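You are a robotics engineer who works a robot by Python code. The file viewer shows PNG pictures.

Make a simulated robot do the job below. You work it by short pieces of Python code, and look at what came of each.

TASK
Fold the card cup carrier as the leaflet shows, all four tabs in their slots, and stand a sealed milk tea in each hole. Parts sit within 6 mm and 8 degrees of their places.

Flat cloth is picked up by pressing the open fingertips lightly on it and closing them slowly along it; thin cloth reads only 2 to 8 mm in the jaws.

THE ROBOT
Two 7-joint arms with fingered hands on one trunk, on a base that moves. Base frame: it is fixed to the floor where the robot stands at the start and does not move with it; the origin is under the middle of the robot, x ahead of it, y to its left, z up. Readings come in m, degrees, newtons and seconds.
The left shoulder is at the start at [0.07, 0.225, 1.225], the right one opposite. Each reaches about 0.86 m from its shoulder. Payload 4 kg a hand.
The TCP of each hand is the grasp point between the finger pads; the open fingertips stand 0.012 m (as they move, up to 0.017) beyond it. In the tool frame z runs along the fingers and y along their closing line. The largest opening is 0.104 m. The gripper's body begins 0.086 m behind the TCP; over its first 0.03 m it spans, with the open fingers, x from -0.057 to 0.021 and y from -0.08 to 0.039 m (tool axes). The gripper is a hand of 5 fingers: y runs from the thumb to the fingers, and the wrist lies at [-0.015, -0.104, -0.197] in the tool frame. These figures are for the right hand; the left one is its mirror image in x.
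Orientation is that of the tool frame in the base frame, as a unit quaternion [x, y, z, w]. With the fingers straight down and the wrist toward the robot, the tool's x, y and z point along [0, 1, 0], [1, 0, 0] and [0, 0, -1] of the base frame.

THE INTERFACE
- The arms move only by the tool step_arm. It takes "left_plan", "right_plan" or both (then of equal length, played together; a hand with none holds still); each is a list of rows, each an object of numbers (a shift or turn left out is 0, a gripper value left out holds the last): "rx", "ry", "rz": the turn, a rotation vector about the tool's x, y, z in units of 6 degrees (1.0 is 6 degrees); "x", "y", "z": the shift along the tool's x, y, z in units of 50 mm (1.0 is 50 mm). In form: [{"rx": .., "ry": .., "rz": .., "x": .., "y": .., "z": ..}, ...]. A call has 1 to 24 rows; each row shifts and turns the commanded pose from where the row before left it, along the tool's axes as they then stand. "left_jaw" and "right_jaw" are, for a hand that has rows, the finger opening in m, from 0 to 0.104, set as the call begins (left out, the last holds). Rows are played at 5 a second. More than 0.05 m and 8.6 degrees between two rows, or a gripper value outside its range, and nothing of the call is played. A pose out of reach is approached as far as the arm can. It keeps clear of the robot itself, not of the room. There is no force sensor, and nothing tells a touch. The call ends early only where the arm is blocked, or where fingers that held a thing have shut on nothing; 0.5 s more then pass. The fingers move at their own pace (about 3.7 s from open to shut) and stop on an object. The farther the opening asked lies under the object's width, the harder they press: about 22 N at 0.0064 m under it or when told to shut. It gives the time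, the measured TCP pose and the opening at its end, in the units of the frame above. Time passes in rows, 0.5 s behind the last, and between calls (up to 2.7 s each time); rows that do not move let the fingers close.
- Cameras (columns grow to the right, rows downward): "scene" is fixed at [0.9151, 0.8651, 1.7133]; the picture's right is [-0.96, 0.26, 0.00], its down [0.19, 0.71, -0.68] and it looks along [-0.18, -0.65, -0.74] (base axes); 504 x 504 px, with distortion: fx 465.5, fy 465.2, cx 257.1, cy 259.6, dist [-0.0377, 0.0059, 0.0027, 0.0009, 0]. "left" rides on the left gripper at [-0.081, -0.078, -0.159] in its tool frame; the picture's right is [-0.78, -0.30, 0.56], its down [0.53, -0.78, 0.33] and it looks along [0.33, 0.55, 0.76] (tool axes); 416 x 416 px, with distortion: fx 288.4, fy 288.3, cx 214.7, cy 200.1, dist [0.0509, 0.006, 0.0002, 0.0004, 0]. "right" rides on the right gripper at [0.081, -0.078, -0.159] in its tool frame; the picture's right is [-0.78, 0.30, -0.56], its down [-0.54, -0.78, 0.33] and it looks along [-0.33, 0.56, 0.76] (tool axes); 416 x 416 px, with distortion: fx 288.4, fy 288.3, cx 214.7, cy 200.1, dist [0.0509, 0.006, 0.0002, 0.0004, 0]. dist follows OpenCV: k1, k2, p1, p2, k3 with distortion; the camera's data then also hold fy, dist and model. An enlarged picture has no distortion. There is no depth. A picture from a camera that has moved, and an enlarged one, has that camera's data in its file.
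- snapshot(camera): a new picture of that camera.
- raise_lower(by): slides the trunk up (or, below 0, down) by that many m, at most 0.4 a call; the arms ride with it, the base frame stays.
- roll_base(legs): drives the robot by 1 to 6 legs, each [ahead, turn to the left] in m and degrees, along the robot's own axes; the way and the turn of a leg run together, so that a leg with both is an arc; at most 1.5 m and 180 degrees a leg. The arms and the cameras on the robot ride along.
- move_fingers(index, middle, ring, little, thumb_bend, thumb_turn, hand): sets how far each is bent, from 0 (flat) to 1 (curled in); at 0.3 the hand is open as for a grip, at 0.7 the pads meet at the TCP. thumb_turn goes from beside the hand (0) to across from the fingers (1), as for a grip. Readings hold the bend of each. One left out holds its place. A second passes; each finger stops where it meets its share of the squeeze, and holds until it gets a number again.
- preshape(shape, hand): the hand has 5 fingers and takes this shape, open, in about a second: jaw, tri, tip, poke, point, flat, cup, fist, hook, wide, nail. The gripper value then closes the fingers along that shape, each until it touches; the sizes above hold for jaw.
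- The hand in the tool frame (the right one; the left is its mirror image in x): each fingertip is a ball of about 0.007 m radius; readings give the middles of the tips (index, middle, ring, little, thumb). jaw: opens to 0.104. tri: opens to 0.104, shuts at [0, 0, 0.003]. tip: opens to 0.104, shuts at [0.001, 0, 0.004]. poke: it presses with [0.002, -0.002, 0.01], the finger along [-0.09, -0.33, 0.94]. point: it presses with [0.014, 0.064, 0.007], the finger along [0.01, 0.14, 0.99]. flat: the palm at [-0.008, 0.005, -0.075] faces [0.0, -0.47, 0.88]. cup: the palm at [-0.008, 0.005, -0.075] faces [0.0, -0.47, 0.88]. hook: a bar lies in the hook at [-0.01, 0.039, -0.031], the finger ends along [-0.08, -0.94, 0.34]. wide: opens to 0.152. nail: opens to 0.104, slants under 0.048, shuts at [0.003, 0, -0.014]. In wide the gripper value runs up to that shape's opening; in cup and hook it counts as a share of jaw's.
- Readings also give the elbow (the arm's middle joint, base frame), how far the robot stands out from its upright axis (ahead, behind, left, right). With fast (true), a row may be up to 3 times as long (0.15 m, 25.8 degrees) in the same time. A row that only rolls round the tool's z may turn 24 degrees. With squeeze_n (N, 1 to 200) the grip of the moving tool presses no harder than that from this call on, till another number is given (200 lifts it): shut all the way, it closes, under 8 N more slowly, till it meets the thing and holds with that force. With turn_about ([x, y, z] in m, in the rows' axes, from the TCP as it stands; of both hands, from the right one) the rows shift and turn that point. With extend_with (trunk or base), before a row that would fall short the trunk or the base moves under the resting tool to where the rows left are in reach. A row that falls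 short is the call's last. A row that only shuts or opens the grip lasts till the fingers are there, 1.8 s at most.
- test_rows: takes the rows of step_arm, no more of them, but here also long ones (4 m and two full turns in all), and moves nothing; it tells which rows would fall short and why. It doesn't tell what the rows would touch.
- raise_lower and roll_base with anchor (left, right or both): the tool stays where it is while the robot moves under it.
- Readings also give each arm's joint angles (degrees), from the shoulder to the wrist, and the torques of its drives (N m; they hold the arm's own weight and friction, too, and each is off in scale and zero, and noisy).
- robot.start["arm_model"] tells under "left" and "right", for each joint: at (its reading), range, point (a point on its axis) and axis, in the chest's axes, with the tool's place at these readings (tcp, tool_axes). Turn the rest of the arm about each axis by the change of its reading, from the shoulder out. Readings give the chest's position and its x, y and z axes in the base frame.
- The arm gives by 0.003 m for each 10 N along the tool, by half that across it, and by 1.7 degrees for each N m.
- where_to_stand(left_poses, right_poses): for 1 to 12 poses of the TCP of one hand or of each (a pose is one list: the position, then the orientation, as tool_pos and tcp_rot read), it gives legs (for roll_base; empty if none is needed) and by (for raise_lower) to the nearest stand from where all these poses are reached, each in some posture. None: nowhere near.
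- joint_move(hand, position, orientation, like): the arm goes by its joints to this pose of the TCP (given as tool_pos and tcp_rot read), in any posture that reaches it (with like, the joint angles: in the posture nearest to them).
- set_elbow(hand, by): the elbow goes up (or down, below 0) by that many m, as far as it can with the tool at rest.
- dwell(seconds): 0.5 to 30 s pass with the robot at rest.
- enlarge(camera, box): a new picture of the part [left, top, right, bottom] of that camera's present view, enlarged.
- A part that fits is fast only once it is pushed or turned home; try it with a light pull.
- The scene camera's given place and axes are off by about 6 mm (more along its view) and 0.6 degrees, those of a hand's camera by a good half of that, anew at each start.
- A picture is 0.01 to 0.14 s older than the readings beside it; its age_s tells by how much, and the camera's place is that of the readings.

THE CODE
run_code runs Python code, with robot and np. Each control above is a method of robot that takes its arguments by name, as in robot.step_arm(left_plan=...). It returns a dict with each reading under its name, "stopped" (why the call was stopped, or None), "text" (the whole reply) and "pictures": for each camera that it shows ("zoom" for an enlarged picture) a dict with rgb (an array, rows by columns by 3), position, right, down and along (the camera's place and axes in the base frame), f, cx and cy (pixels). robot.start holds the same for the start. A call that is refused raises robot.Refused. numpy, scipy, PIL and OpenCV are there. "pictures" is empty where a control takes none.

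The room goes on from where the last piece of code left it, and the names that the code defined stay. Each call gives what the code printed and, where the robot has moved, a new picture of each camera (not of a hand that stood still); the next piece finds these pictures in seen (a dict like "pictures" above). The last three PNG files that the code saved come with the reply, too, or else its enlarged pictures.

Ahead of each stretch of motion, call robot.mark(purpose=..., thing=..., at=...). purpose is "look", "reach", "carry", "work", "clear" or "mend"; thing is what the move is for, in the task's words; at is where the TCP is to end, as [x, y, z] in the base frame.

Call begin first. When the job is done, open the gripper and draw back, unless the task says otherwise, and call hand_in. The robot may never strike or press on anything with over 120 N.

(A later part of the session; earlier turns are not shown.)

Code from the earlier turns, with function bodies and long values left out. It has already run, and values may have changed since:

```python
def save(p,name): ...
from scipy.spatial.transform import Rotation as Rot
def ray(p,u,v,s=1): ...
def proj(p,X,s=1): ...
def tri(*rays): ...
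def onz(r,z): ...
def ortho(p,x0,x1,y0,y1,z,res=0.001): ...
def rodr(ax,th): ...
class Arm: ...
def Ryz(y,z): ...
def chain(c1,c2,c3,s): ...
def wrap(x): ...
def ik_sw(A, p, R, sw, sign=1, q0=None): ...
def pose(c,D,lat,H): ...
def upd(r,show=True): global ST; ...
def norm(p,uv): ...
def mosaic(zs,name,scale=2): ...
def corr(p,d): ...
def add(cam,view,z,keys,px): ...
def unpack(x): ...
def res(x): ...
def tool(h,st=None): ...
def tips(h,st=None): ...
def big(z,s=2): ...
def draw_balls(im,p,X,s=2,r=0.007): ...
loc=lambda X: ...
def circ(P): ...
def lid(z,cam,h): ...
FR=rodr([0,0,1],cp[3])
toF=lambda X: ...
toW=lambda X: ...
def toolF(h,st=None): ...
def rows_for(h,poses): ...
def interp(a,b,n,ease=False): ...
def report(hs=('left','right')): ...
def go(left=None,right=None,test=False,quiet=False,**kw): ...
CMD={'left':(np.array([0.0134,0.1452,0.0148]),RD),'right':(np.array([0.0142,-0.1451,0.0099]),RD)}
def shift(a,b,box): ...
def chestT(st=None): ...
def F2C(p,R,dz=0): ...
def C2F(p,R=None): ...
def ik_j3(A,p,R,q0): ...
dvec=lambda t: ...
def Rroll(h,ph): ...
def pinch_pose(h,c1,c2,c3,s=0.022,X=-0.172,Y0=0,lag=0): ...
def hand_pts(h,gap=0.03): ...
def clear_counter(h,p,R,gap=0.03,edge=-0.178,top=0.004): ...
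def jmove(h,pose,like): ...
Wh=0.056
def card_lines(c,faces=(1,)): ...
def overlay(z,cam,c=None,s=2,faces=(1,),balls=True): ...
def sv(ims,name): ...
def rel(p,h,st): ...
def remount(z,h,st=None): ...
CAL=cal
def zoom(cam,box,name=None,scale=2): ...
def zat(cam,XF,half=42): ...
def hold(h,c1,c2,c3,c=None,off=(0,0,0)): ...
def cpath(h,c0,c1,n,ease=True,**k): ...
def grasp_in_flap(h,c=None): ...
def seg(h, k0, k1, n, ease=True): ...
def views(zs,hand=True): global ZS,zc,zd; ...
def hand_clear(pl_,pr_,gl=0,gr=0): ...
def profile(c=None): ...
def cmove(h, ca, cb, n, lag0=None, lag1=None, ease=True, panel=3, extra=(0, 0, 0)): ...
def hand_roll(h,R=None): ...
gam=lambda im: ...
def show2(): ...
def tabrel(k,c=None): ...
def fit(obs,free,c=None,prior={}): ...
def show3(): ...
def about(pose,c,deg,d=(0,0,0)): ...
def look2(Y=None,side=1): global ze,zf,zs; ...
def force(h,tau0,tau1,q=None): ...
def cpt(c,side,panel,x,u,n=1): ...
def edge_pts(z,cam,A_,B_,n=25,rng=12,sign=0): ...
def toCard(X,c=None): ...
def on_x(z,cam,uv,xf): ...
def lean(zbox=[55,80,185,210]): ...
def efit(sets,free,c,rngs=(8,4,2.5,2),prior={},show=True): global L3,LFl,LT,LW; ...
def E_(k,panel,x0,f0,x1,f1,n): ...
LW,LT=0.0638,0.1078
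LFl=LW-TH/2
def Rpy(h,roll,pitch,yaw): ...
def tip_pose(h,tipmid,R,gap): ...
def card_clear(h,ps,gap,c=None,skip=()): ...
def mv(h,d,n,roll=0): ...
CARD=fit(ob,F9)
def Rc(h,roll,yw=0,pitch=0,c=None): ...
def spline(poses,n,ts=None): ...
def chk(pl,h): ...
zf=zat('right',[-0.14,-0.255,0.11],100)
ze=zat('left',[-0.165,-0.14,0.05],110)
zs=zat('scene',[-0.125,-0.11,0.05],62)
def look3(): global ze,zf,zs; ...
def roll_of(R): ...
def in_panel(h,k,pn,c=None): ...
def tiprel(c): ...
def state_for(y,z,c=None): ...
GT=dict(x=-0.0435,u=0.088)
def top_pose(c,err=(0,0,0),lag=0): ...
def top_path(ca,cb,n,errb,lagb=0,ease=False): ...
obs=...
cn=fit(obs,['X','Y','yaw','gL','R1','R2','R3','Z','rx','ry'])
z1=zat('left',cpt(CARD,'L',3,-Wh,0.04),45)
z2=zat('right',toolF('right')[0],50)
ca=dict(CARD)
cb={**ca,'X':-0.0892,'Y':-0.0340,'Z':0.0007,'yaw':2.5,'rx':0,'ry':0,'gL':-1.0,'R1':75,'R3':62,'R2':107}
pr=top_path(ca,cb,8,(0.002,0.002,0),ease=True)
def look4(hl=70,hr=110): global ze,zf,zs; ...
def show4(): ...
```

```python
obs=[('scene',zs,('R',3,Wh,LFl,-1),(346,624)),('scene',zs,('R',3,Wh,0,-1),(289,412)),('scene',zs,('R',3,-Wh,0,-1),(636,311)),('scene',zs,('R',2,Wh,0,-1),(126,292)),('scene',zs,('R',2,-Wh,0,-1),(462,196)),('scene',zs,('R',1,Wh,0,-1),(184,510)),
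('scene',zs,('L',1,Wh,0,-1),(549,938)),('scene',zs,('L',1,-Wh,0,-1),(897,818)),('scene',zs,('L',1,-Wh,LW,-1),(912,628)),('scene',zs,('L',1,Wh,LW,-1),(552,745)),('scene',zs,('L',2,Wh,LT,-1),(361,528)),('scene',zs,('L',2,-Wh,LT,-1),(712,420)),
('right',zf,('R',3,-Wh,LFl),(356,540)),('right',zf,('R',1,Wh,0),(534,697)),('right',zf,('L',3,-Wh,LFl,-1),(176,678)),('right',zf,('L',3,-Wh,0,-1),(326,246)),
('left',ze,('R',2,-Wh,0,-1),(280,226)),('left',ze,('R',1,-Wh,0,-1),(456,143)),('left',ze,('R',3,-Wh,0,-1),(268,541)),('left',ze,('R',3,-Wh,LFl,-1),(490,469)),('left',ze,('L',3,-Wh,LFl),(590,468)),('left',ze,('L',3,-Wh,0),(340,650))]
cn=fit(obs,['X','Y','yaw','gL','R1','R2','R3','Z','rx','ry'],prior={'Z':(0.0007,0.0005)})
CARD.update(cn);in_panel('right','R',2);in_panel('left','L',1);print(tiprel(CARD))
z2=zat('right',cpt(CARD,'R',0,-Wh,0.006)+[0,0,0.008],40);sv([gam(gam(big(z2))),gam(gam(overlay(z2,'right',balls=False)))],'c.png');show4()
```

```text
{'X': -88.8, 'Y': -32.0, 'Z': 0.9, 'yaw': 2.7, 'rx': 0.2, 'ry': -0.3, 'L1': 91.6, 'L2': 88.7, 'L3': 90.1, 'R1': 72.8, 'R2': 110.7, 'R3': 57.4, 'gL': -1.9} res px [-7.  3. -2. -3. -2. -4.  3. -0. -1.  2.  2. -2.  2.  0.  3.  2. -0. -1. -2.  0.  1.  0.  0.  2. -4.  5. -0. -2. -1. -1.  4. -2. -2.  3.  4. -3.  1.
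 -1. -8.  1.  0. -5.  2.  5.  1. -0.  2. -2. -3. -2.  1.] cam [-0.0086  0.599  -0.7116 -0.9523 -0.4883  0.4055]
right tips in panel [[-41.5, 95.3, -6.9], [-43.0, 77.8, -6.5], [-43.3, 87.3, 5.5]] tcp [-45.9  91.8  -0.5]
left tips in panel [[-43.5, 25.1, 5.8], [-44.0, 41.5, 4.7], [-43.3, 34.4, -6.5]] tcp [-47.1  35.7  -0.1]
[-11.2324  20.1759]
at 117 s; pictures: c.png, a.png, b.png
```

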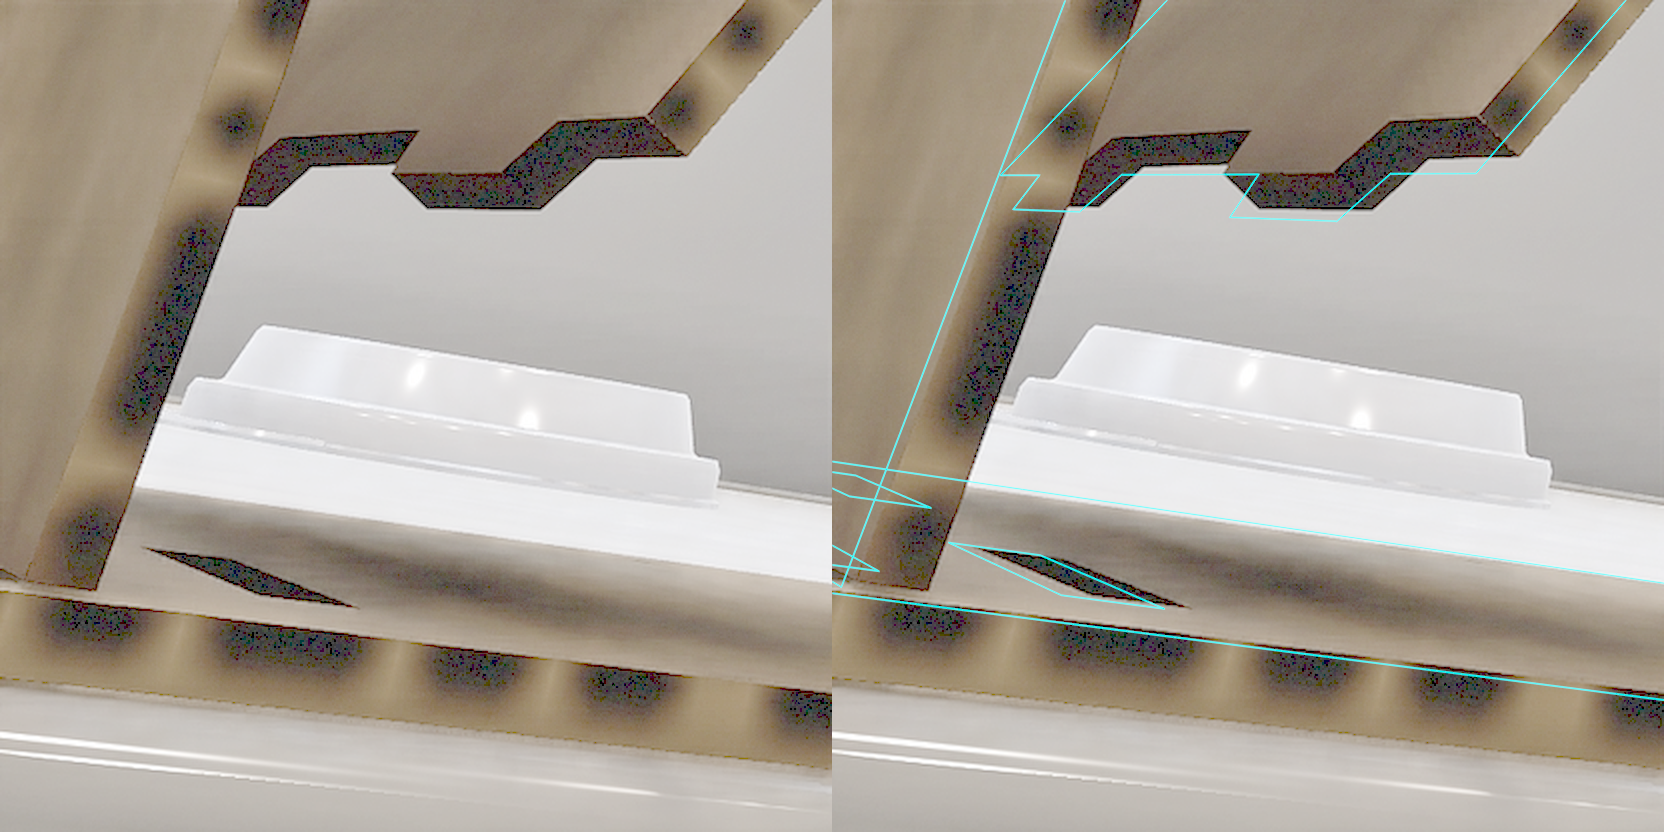

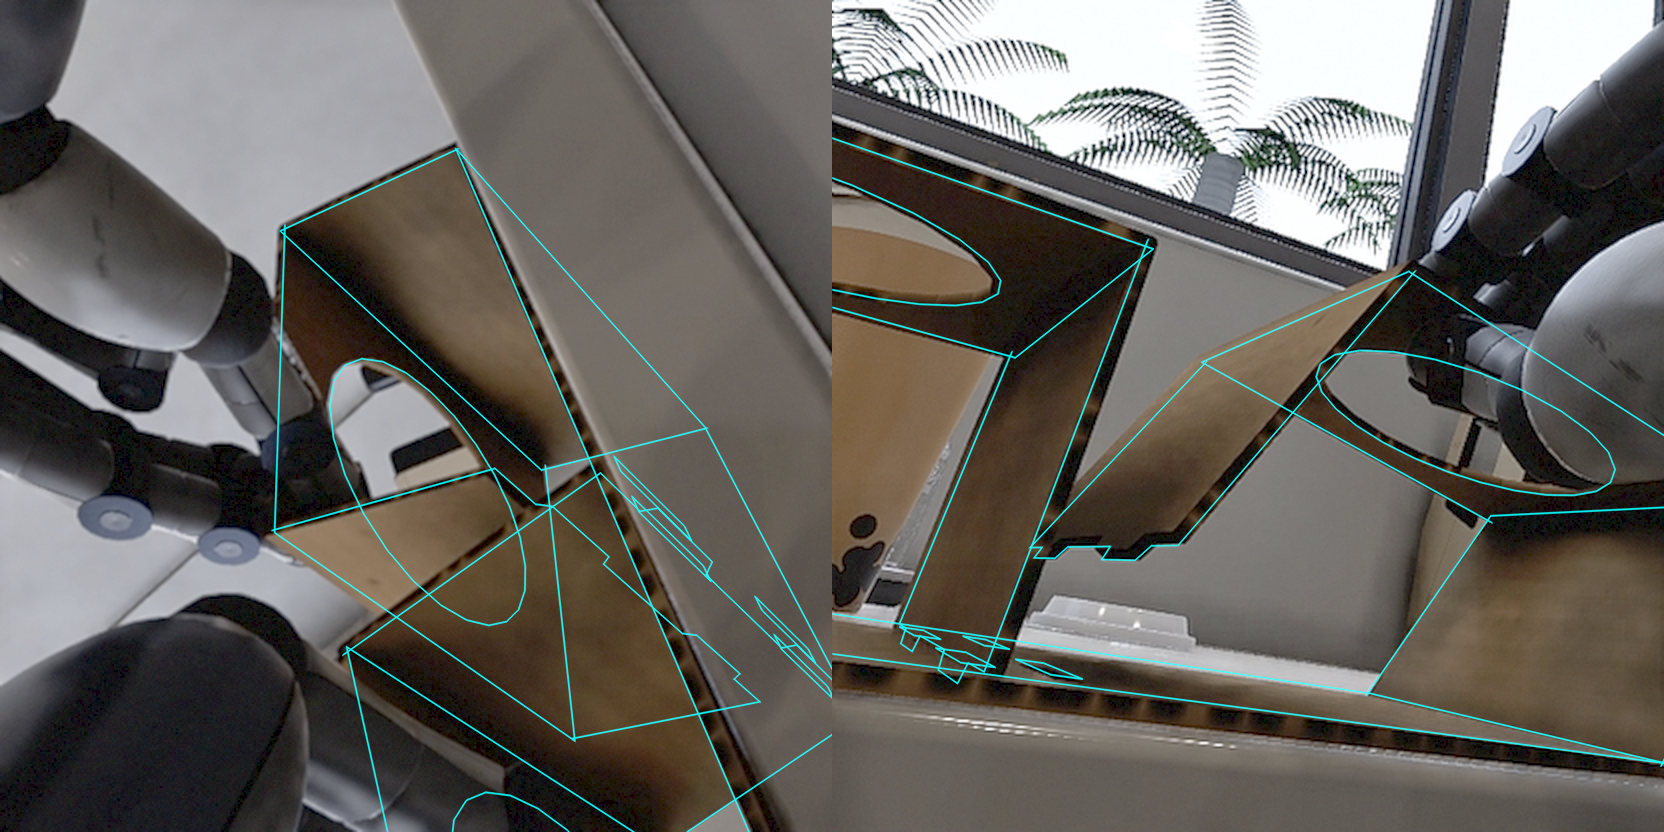

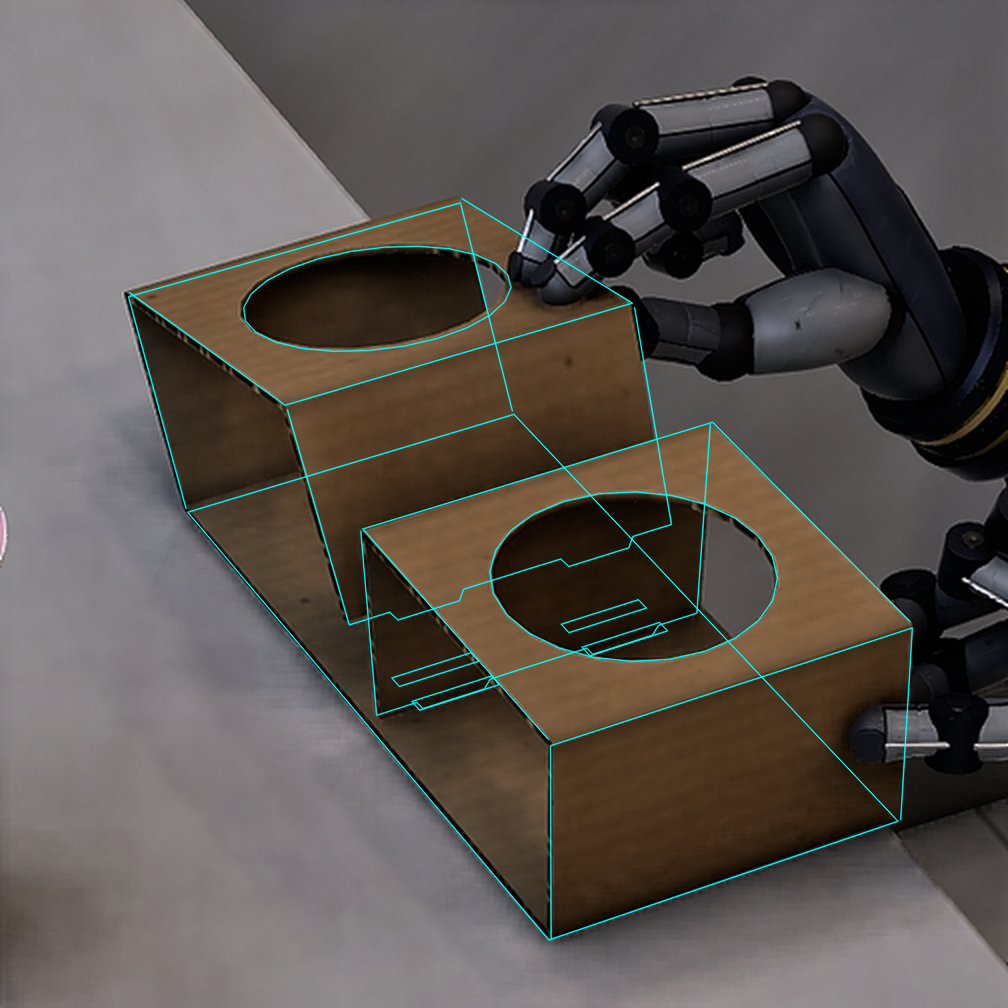

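```python
GT.update(u=0.092,x=-0.045)
ca=dict(CARD);cb=state_for(-6.9,2.8);print(cb['R3'],cb['R2'])
e0=top_pose(ca)[0]-CMD['right'][0];print(e0)
pr=top_path(ca,cb,5,e0-np.array([0,0.0004,0]),lagb=0,ease=True);chk(pr,'right')
robot.mark(purpose='work',thing='right tabs of the card cup carrier (into the slots)',at=toW(pr[-1][0]).tolist())
go(right=pr);CARD.update(cb)
def look5():
    global z2
    look4(90,130)
    z2=zat('right',cpt(CARD,'R',0,-Wh,0.006)+[0,0,0.008],40);sv([gam(gam(big(z2))),gam(gam(overlay(z2,'right',balls=False)))],'c.png');show4()
look5()
```

```text
70.0232109207737 108.18515530306296
[ 0.0009  0.0013 -0.0009]
right max step mm 0.0044 deg 2.3
left pos [-141.2   79.    37.9] err [-2.1  1.  -1. ] rot err [ 0.2 -0.1 -0.1] gap 0.0 bend [0.7, 0.7, 1.0, 1.0, 0.7, 1.0]
   q [33.7, 37.6, -83.9, 89.4, 87.4, 35.4, -129.0] tau [9.08, 2.35, 4.51, 5.25, -0.07, 0.48, 0.2]
   tips [[-137.3, 73.7, 27.1], [-137.8, 74.2, 43.6], [-207.8, 83.1, 62.5], [-212.6, 84.5, 75.7], [-137.7, 85.7, 36.8]]
right pos [-132.   -78.7   64.9] err [ 0.8  0.5 -0.6] rot err [ 0.3 -0.2  0.1] gap 0.0 bend [0.7, 0.7, 1.0, 1.0, 0.7, 1.0]
   q [29.6, 15.9, -83.4, 58.8, 80.8, 89.2, -39.3] tau [13.54, -1.01, 4.41, 2.04, -0.66, 0.5, -0.1]
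   tips [[-127.9, -75.3, 71.4], [-128.5, -91.0, 70.3], [-195.8, -107.1, 58.7], [-200.8, -119.3, 56.6], [-129.2, -82.7, 58.6]]
chest z 1.2941 clock 118.6
at 119 s; pictures: scene, right, c.png, a.png, b.png
```

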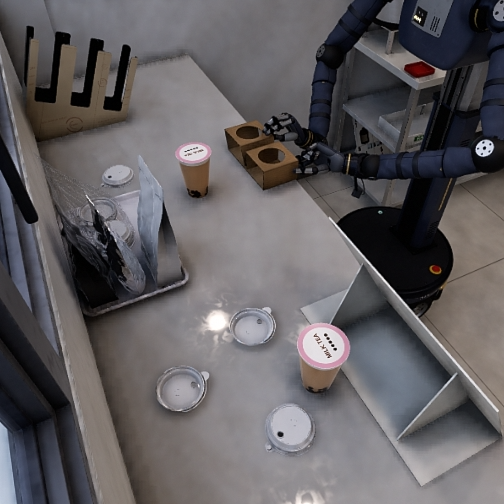

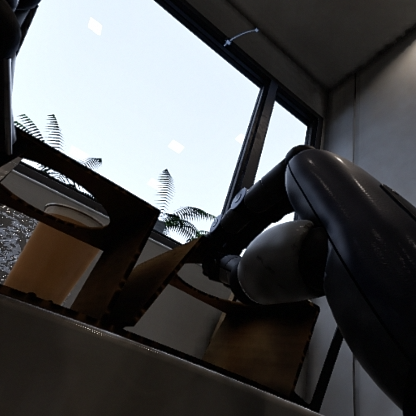

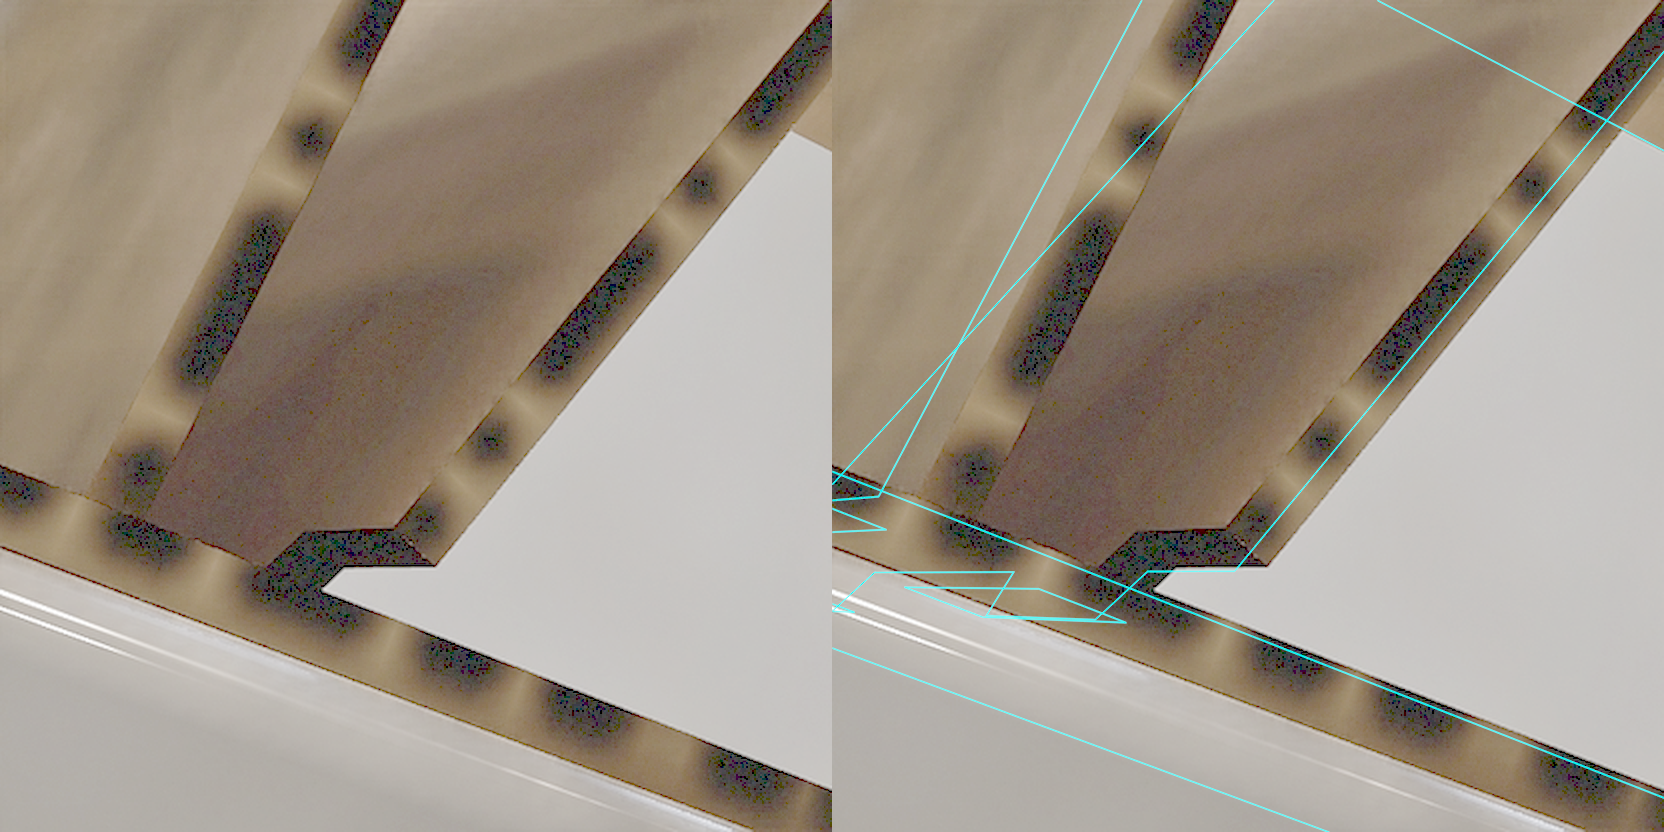

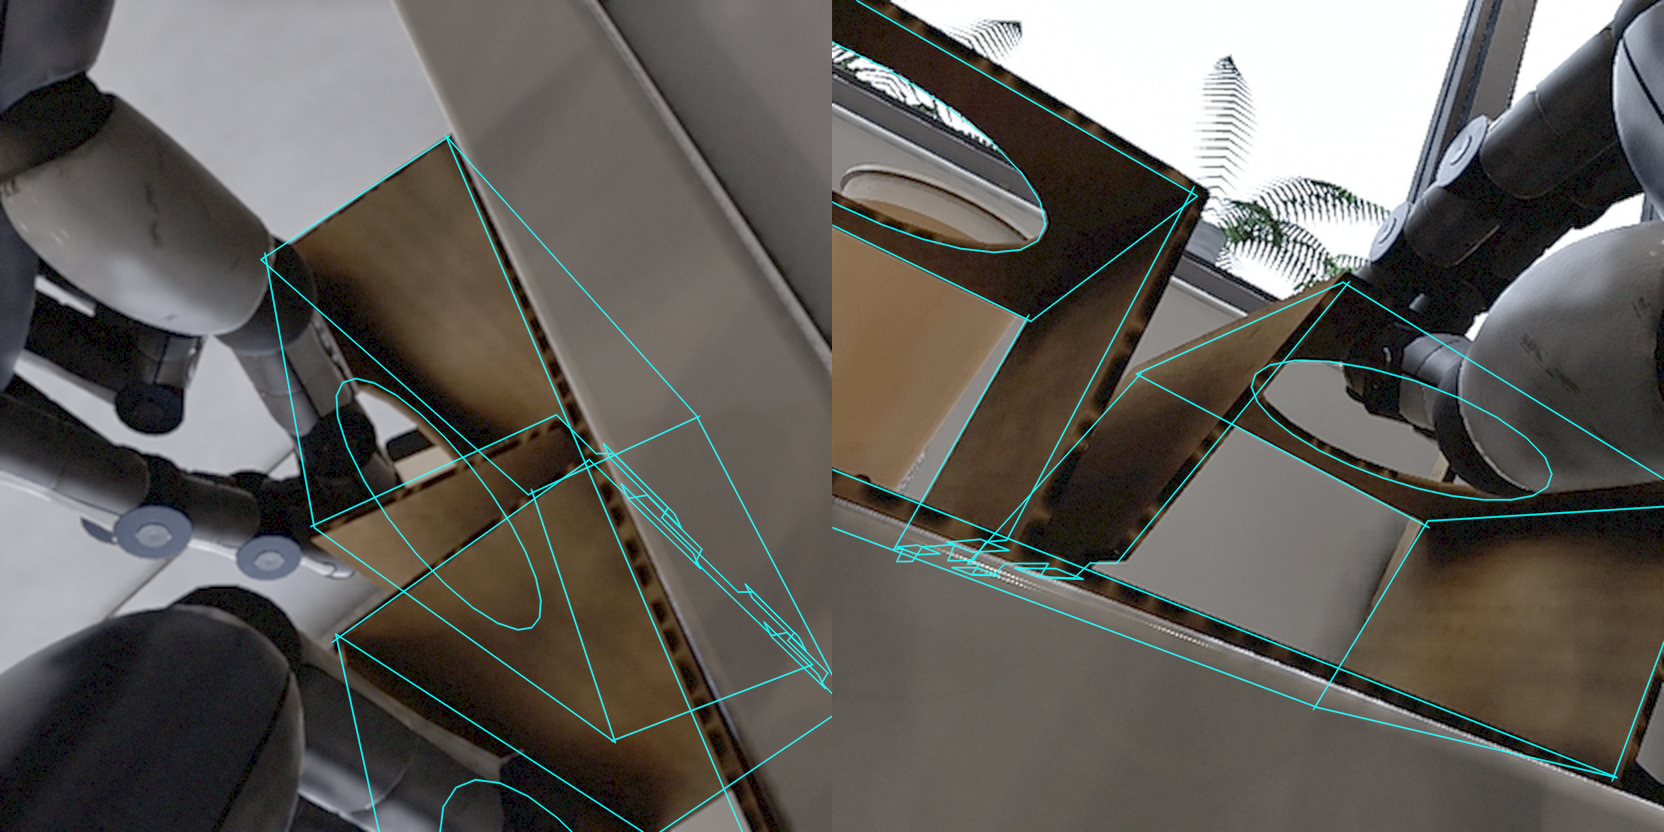

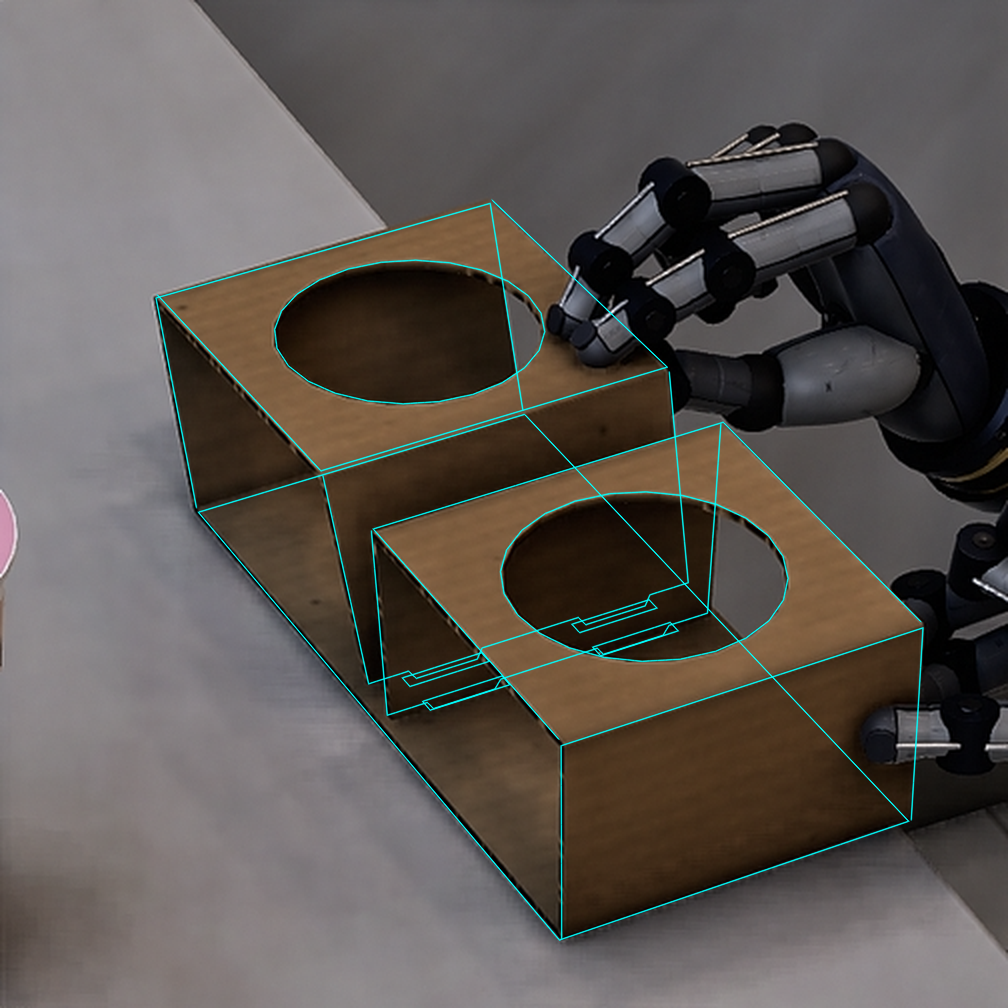

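```python
def nearyz(z,cam,px,c=None):
    c=c or CARD;o=cpt(c,'L',0,-Wh,0,1);Rm=Rot.from_euler('xyz',[c['rx'],c['ry'],c['yaw']],degrees=True).as_matrix();out=[]
    for u,v in px:
        O,d=ray(corr(z,CAL[cam]),u/2,v/2);O=toF(O);d=FR.T@d;t=((o-O)@Rm[:,0])/(d@Rm[:,0]);out.append(((O+t*d-o)@Rm)[1:]*1000)
    out=np.array(out);return (out-out[0]).round(2)
print(nearyz(z2,'right',[(145,522),(92,500),(405,0),(832,790),(435,567),(395,526),(790,131),(0,548)]))
p,R=CMD['right']
pr=[(p+np.array([0,-0.0001,-0.0008]),R),(p+np.array([0,0,-0.0014]),R),(p+np.array([0,0.0015,-0.0013]),R),(p+np.array([-0.0002,0.0045,-0.0005]),R)]
go(right=pr);CARD.update(R3=74.3,R2=105.0,R1=75);look5()
```

```text
[[  0.     0.  ]
 [  2.55   0.04]
 [ -0.83  25.12]
 [-36.03   0.08]
 [-13.18   2.63]
 [-10.65   3.58]
 [-22.02  27.47]
 [  5.26  -2.95]]
left pos [-141.8   78.6   37.7] err [-2.7  0.6 -1.2] rot err [ 0.2 -0.1 -0.1] gap 0.0 bend [0.7, 0.7, 1.0, 1.0, 0.71, 1.0]
   q [33.7, 37.6, -83.9, 89.3, 87.4, 35.4, -129.0] tau [9.79, 1.59, 5.09, 6.88, -0.33, 0.61, 0.15]
   tips [[-137.8, 72.6, 29.0], [-139.7, 73.3, 44.5], [-208.3, 82.7, 62.3], [-213.2, 84.1, 75.5], [-138.3, 85.3, 36.6]]
right pos [-130.6  -73.5   65.5] err [2.5 1.2 0.5] rot err [ 0.3 -0.1 -0. ] gap 0.0 bend [0.7, 0.7, 1.0, 1.0, 0.7, 1.0]
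   q [29.6, 15.2, -83.2, 58.3, 80.7, 89.2, -39.4] tau [13.0, -1.47, 3.78, 2.5, -0.89, 0.2, -0.02]
   tips [[-126.9, -63.8, 71.6], [-125.4, -85.5, 71.8], [-194.4, -101.7, 59.5], [-199.5, -113.9, 57.3], [-128.4, -78.3, 60.0]]
chest z 1.2941 clock 119.9
at 120 s; pictures: scene, right, c.png, a.png, b.png
```

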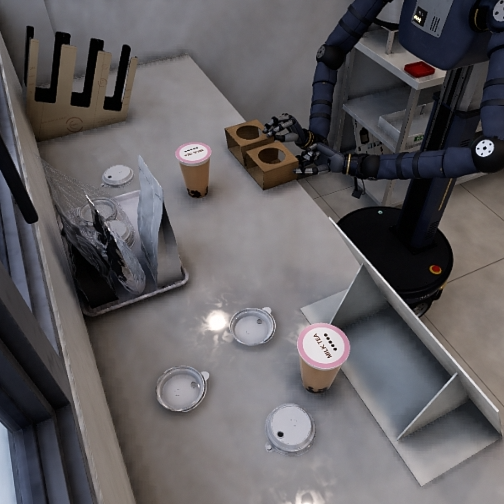

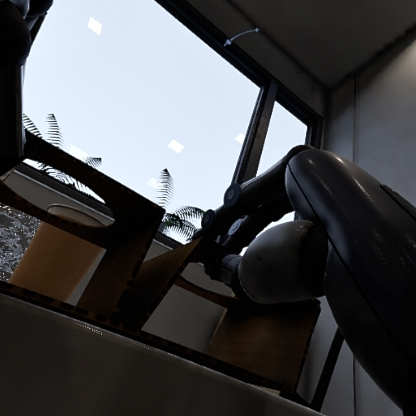

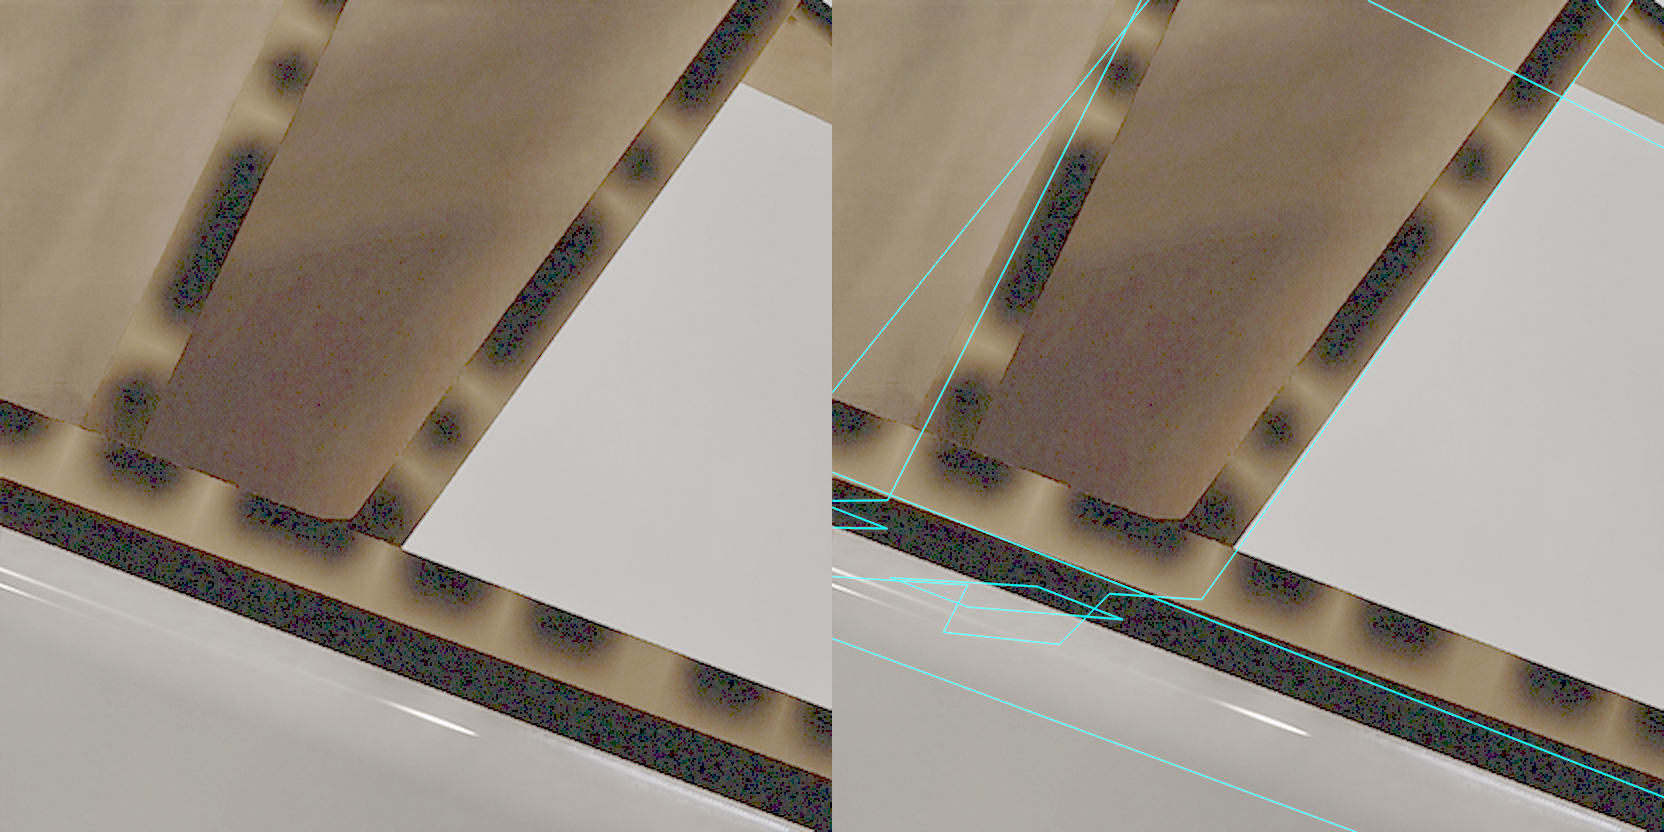

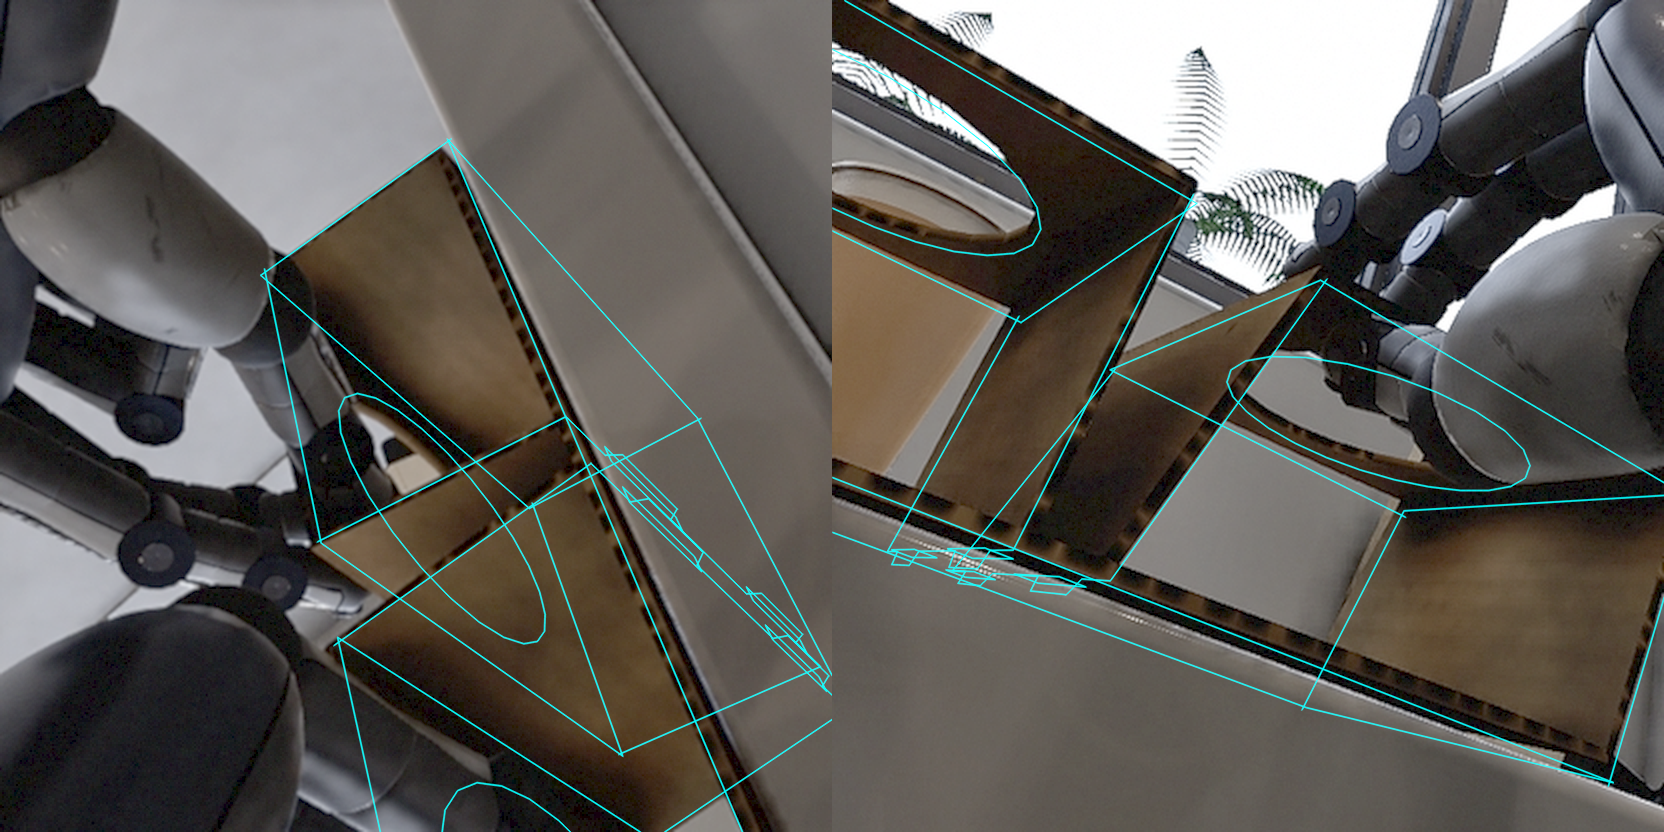

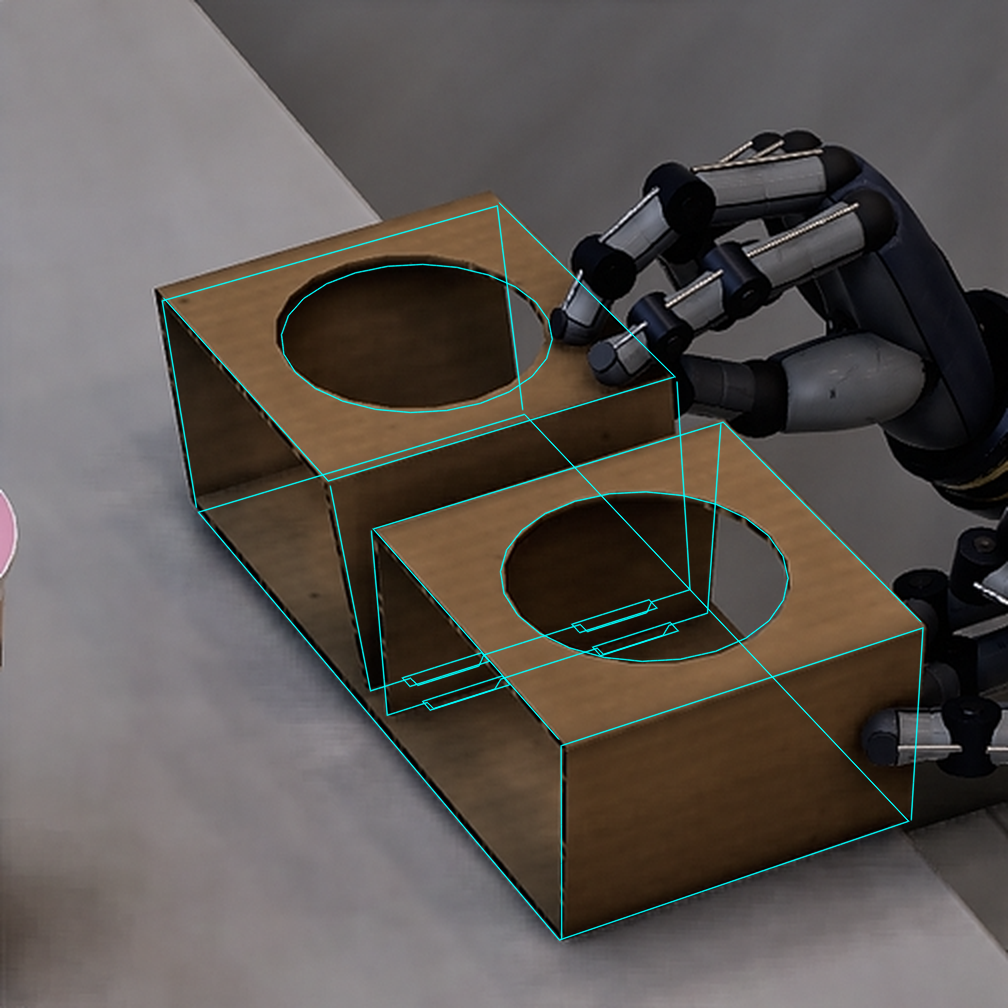

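```python
def lean(px):
    q=nearyz(z2,'right',px);b=q[1]-q[0];ab=np.degrees(np.arctan2(b[1],-b[0]))
    f=lambda d:np.degrees(np.arctan2(-d[0],d[1]))+ab
    print(q.tolist(),'base',ab.round(2),'left flap lean (to the right +)',f(q[2]-q[0]).round(2),'right flap lean',f(q[4]-q[3]).round(2))
lean([(137,451),(832,710),(347,0),(401,548),(742,83)])
p,R=CMD['right']
pr=interp(CMD['right'],(p+np.array([-0.0003,0.005,0.0002]),R),2)
go(right=pr);CARD.update(R3=78,R2=102.0,R1=78);look5()
```

```text
[[0.0, 0.0], [-37.04, 0.78], [-0.36, 21.5], [-13.22, 0.33], [-21.21, 26.18]] base 1.21 left flap lean (to the right +) 2.17 right flap lean 18.38
left pos [-141.4   79.2   37.4] err [-2.3  1.3 -1.5] rot err [ 0.4 -0.1 -0.1] gap 0.0 bend [0.71, 0.71, 1.0, 1.0, 0.7, 1.0]
   q [33.7, 37.7, -83.9, 89.3, 87.4, 35.4, -128.9] tau [10.37, 0.39, 4.64, 8.1, -0.51, 0.33, 0.17]
   tips [[-138.4, 74.2, 29.4], [-139.3, 73.9, 44.2], [-207.9, 83.3, 62.0], [-212.7, 84.6, 75.2], [-137.9, 85.9, 36.3]]
right pos [-131.2  -71.    65.6] err [ 2.1 -1.4  0.4] rot err [ 0.5 -0.1 -0.1] gap 0.0 bend [0.7, 0.7, 1.0, 1.0, 0.7, 1.0]
   q [29.5, 14.9, -83.1, 58.3, 80.7, 89.2, -39.7] tau [12.6, -3.28, 2.52, 2.84, -1.3, -0.56, 0.03]
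   tips [[-127.5, -64.0, 72.0], [-128.0, -76.1, 72.5], [-195.1, -99.2, 59.4], [-200.2, -111.4, 57.2], [-129.1, -75.8, 60.1]]
chest z 1.2941 clock 120.7
at 121 s; pictures: scene, c.png, a.png, b.png
```

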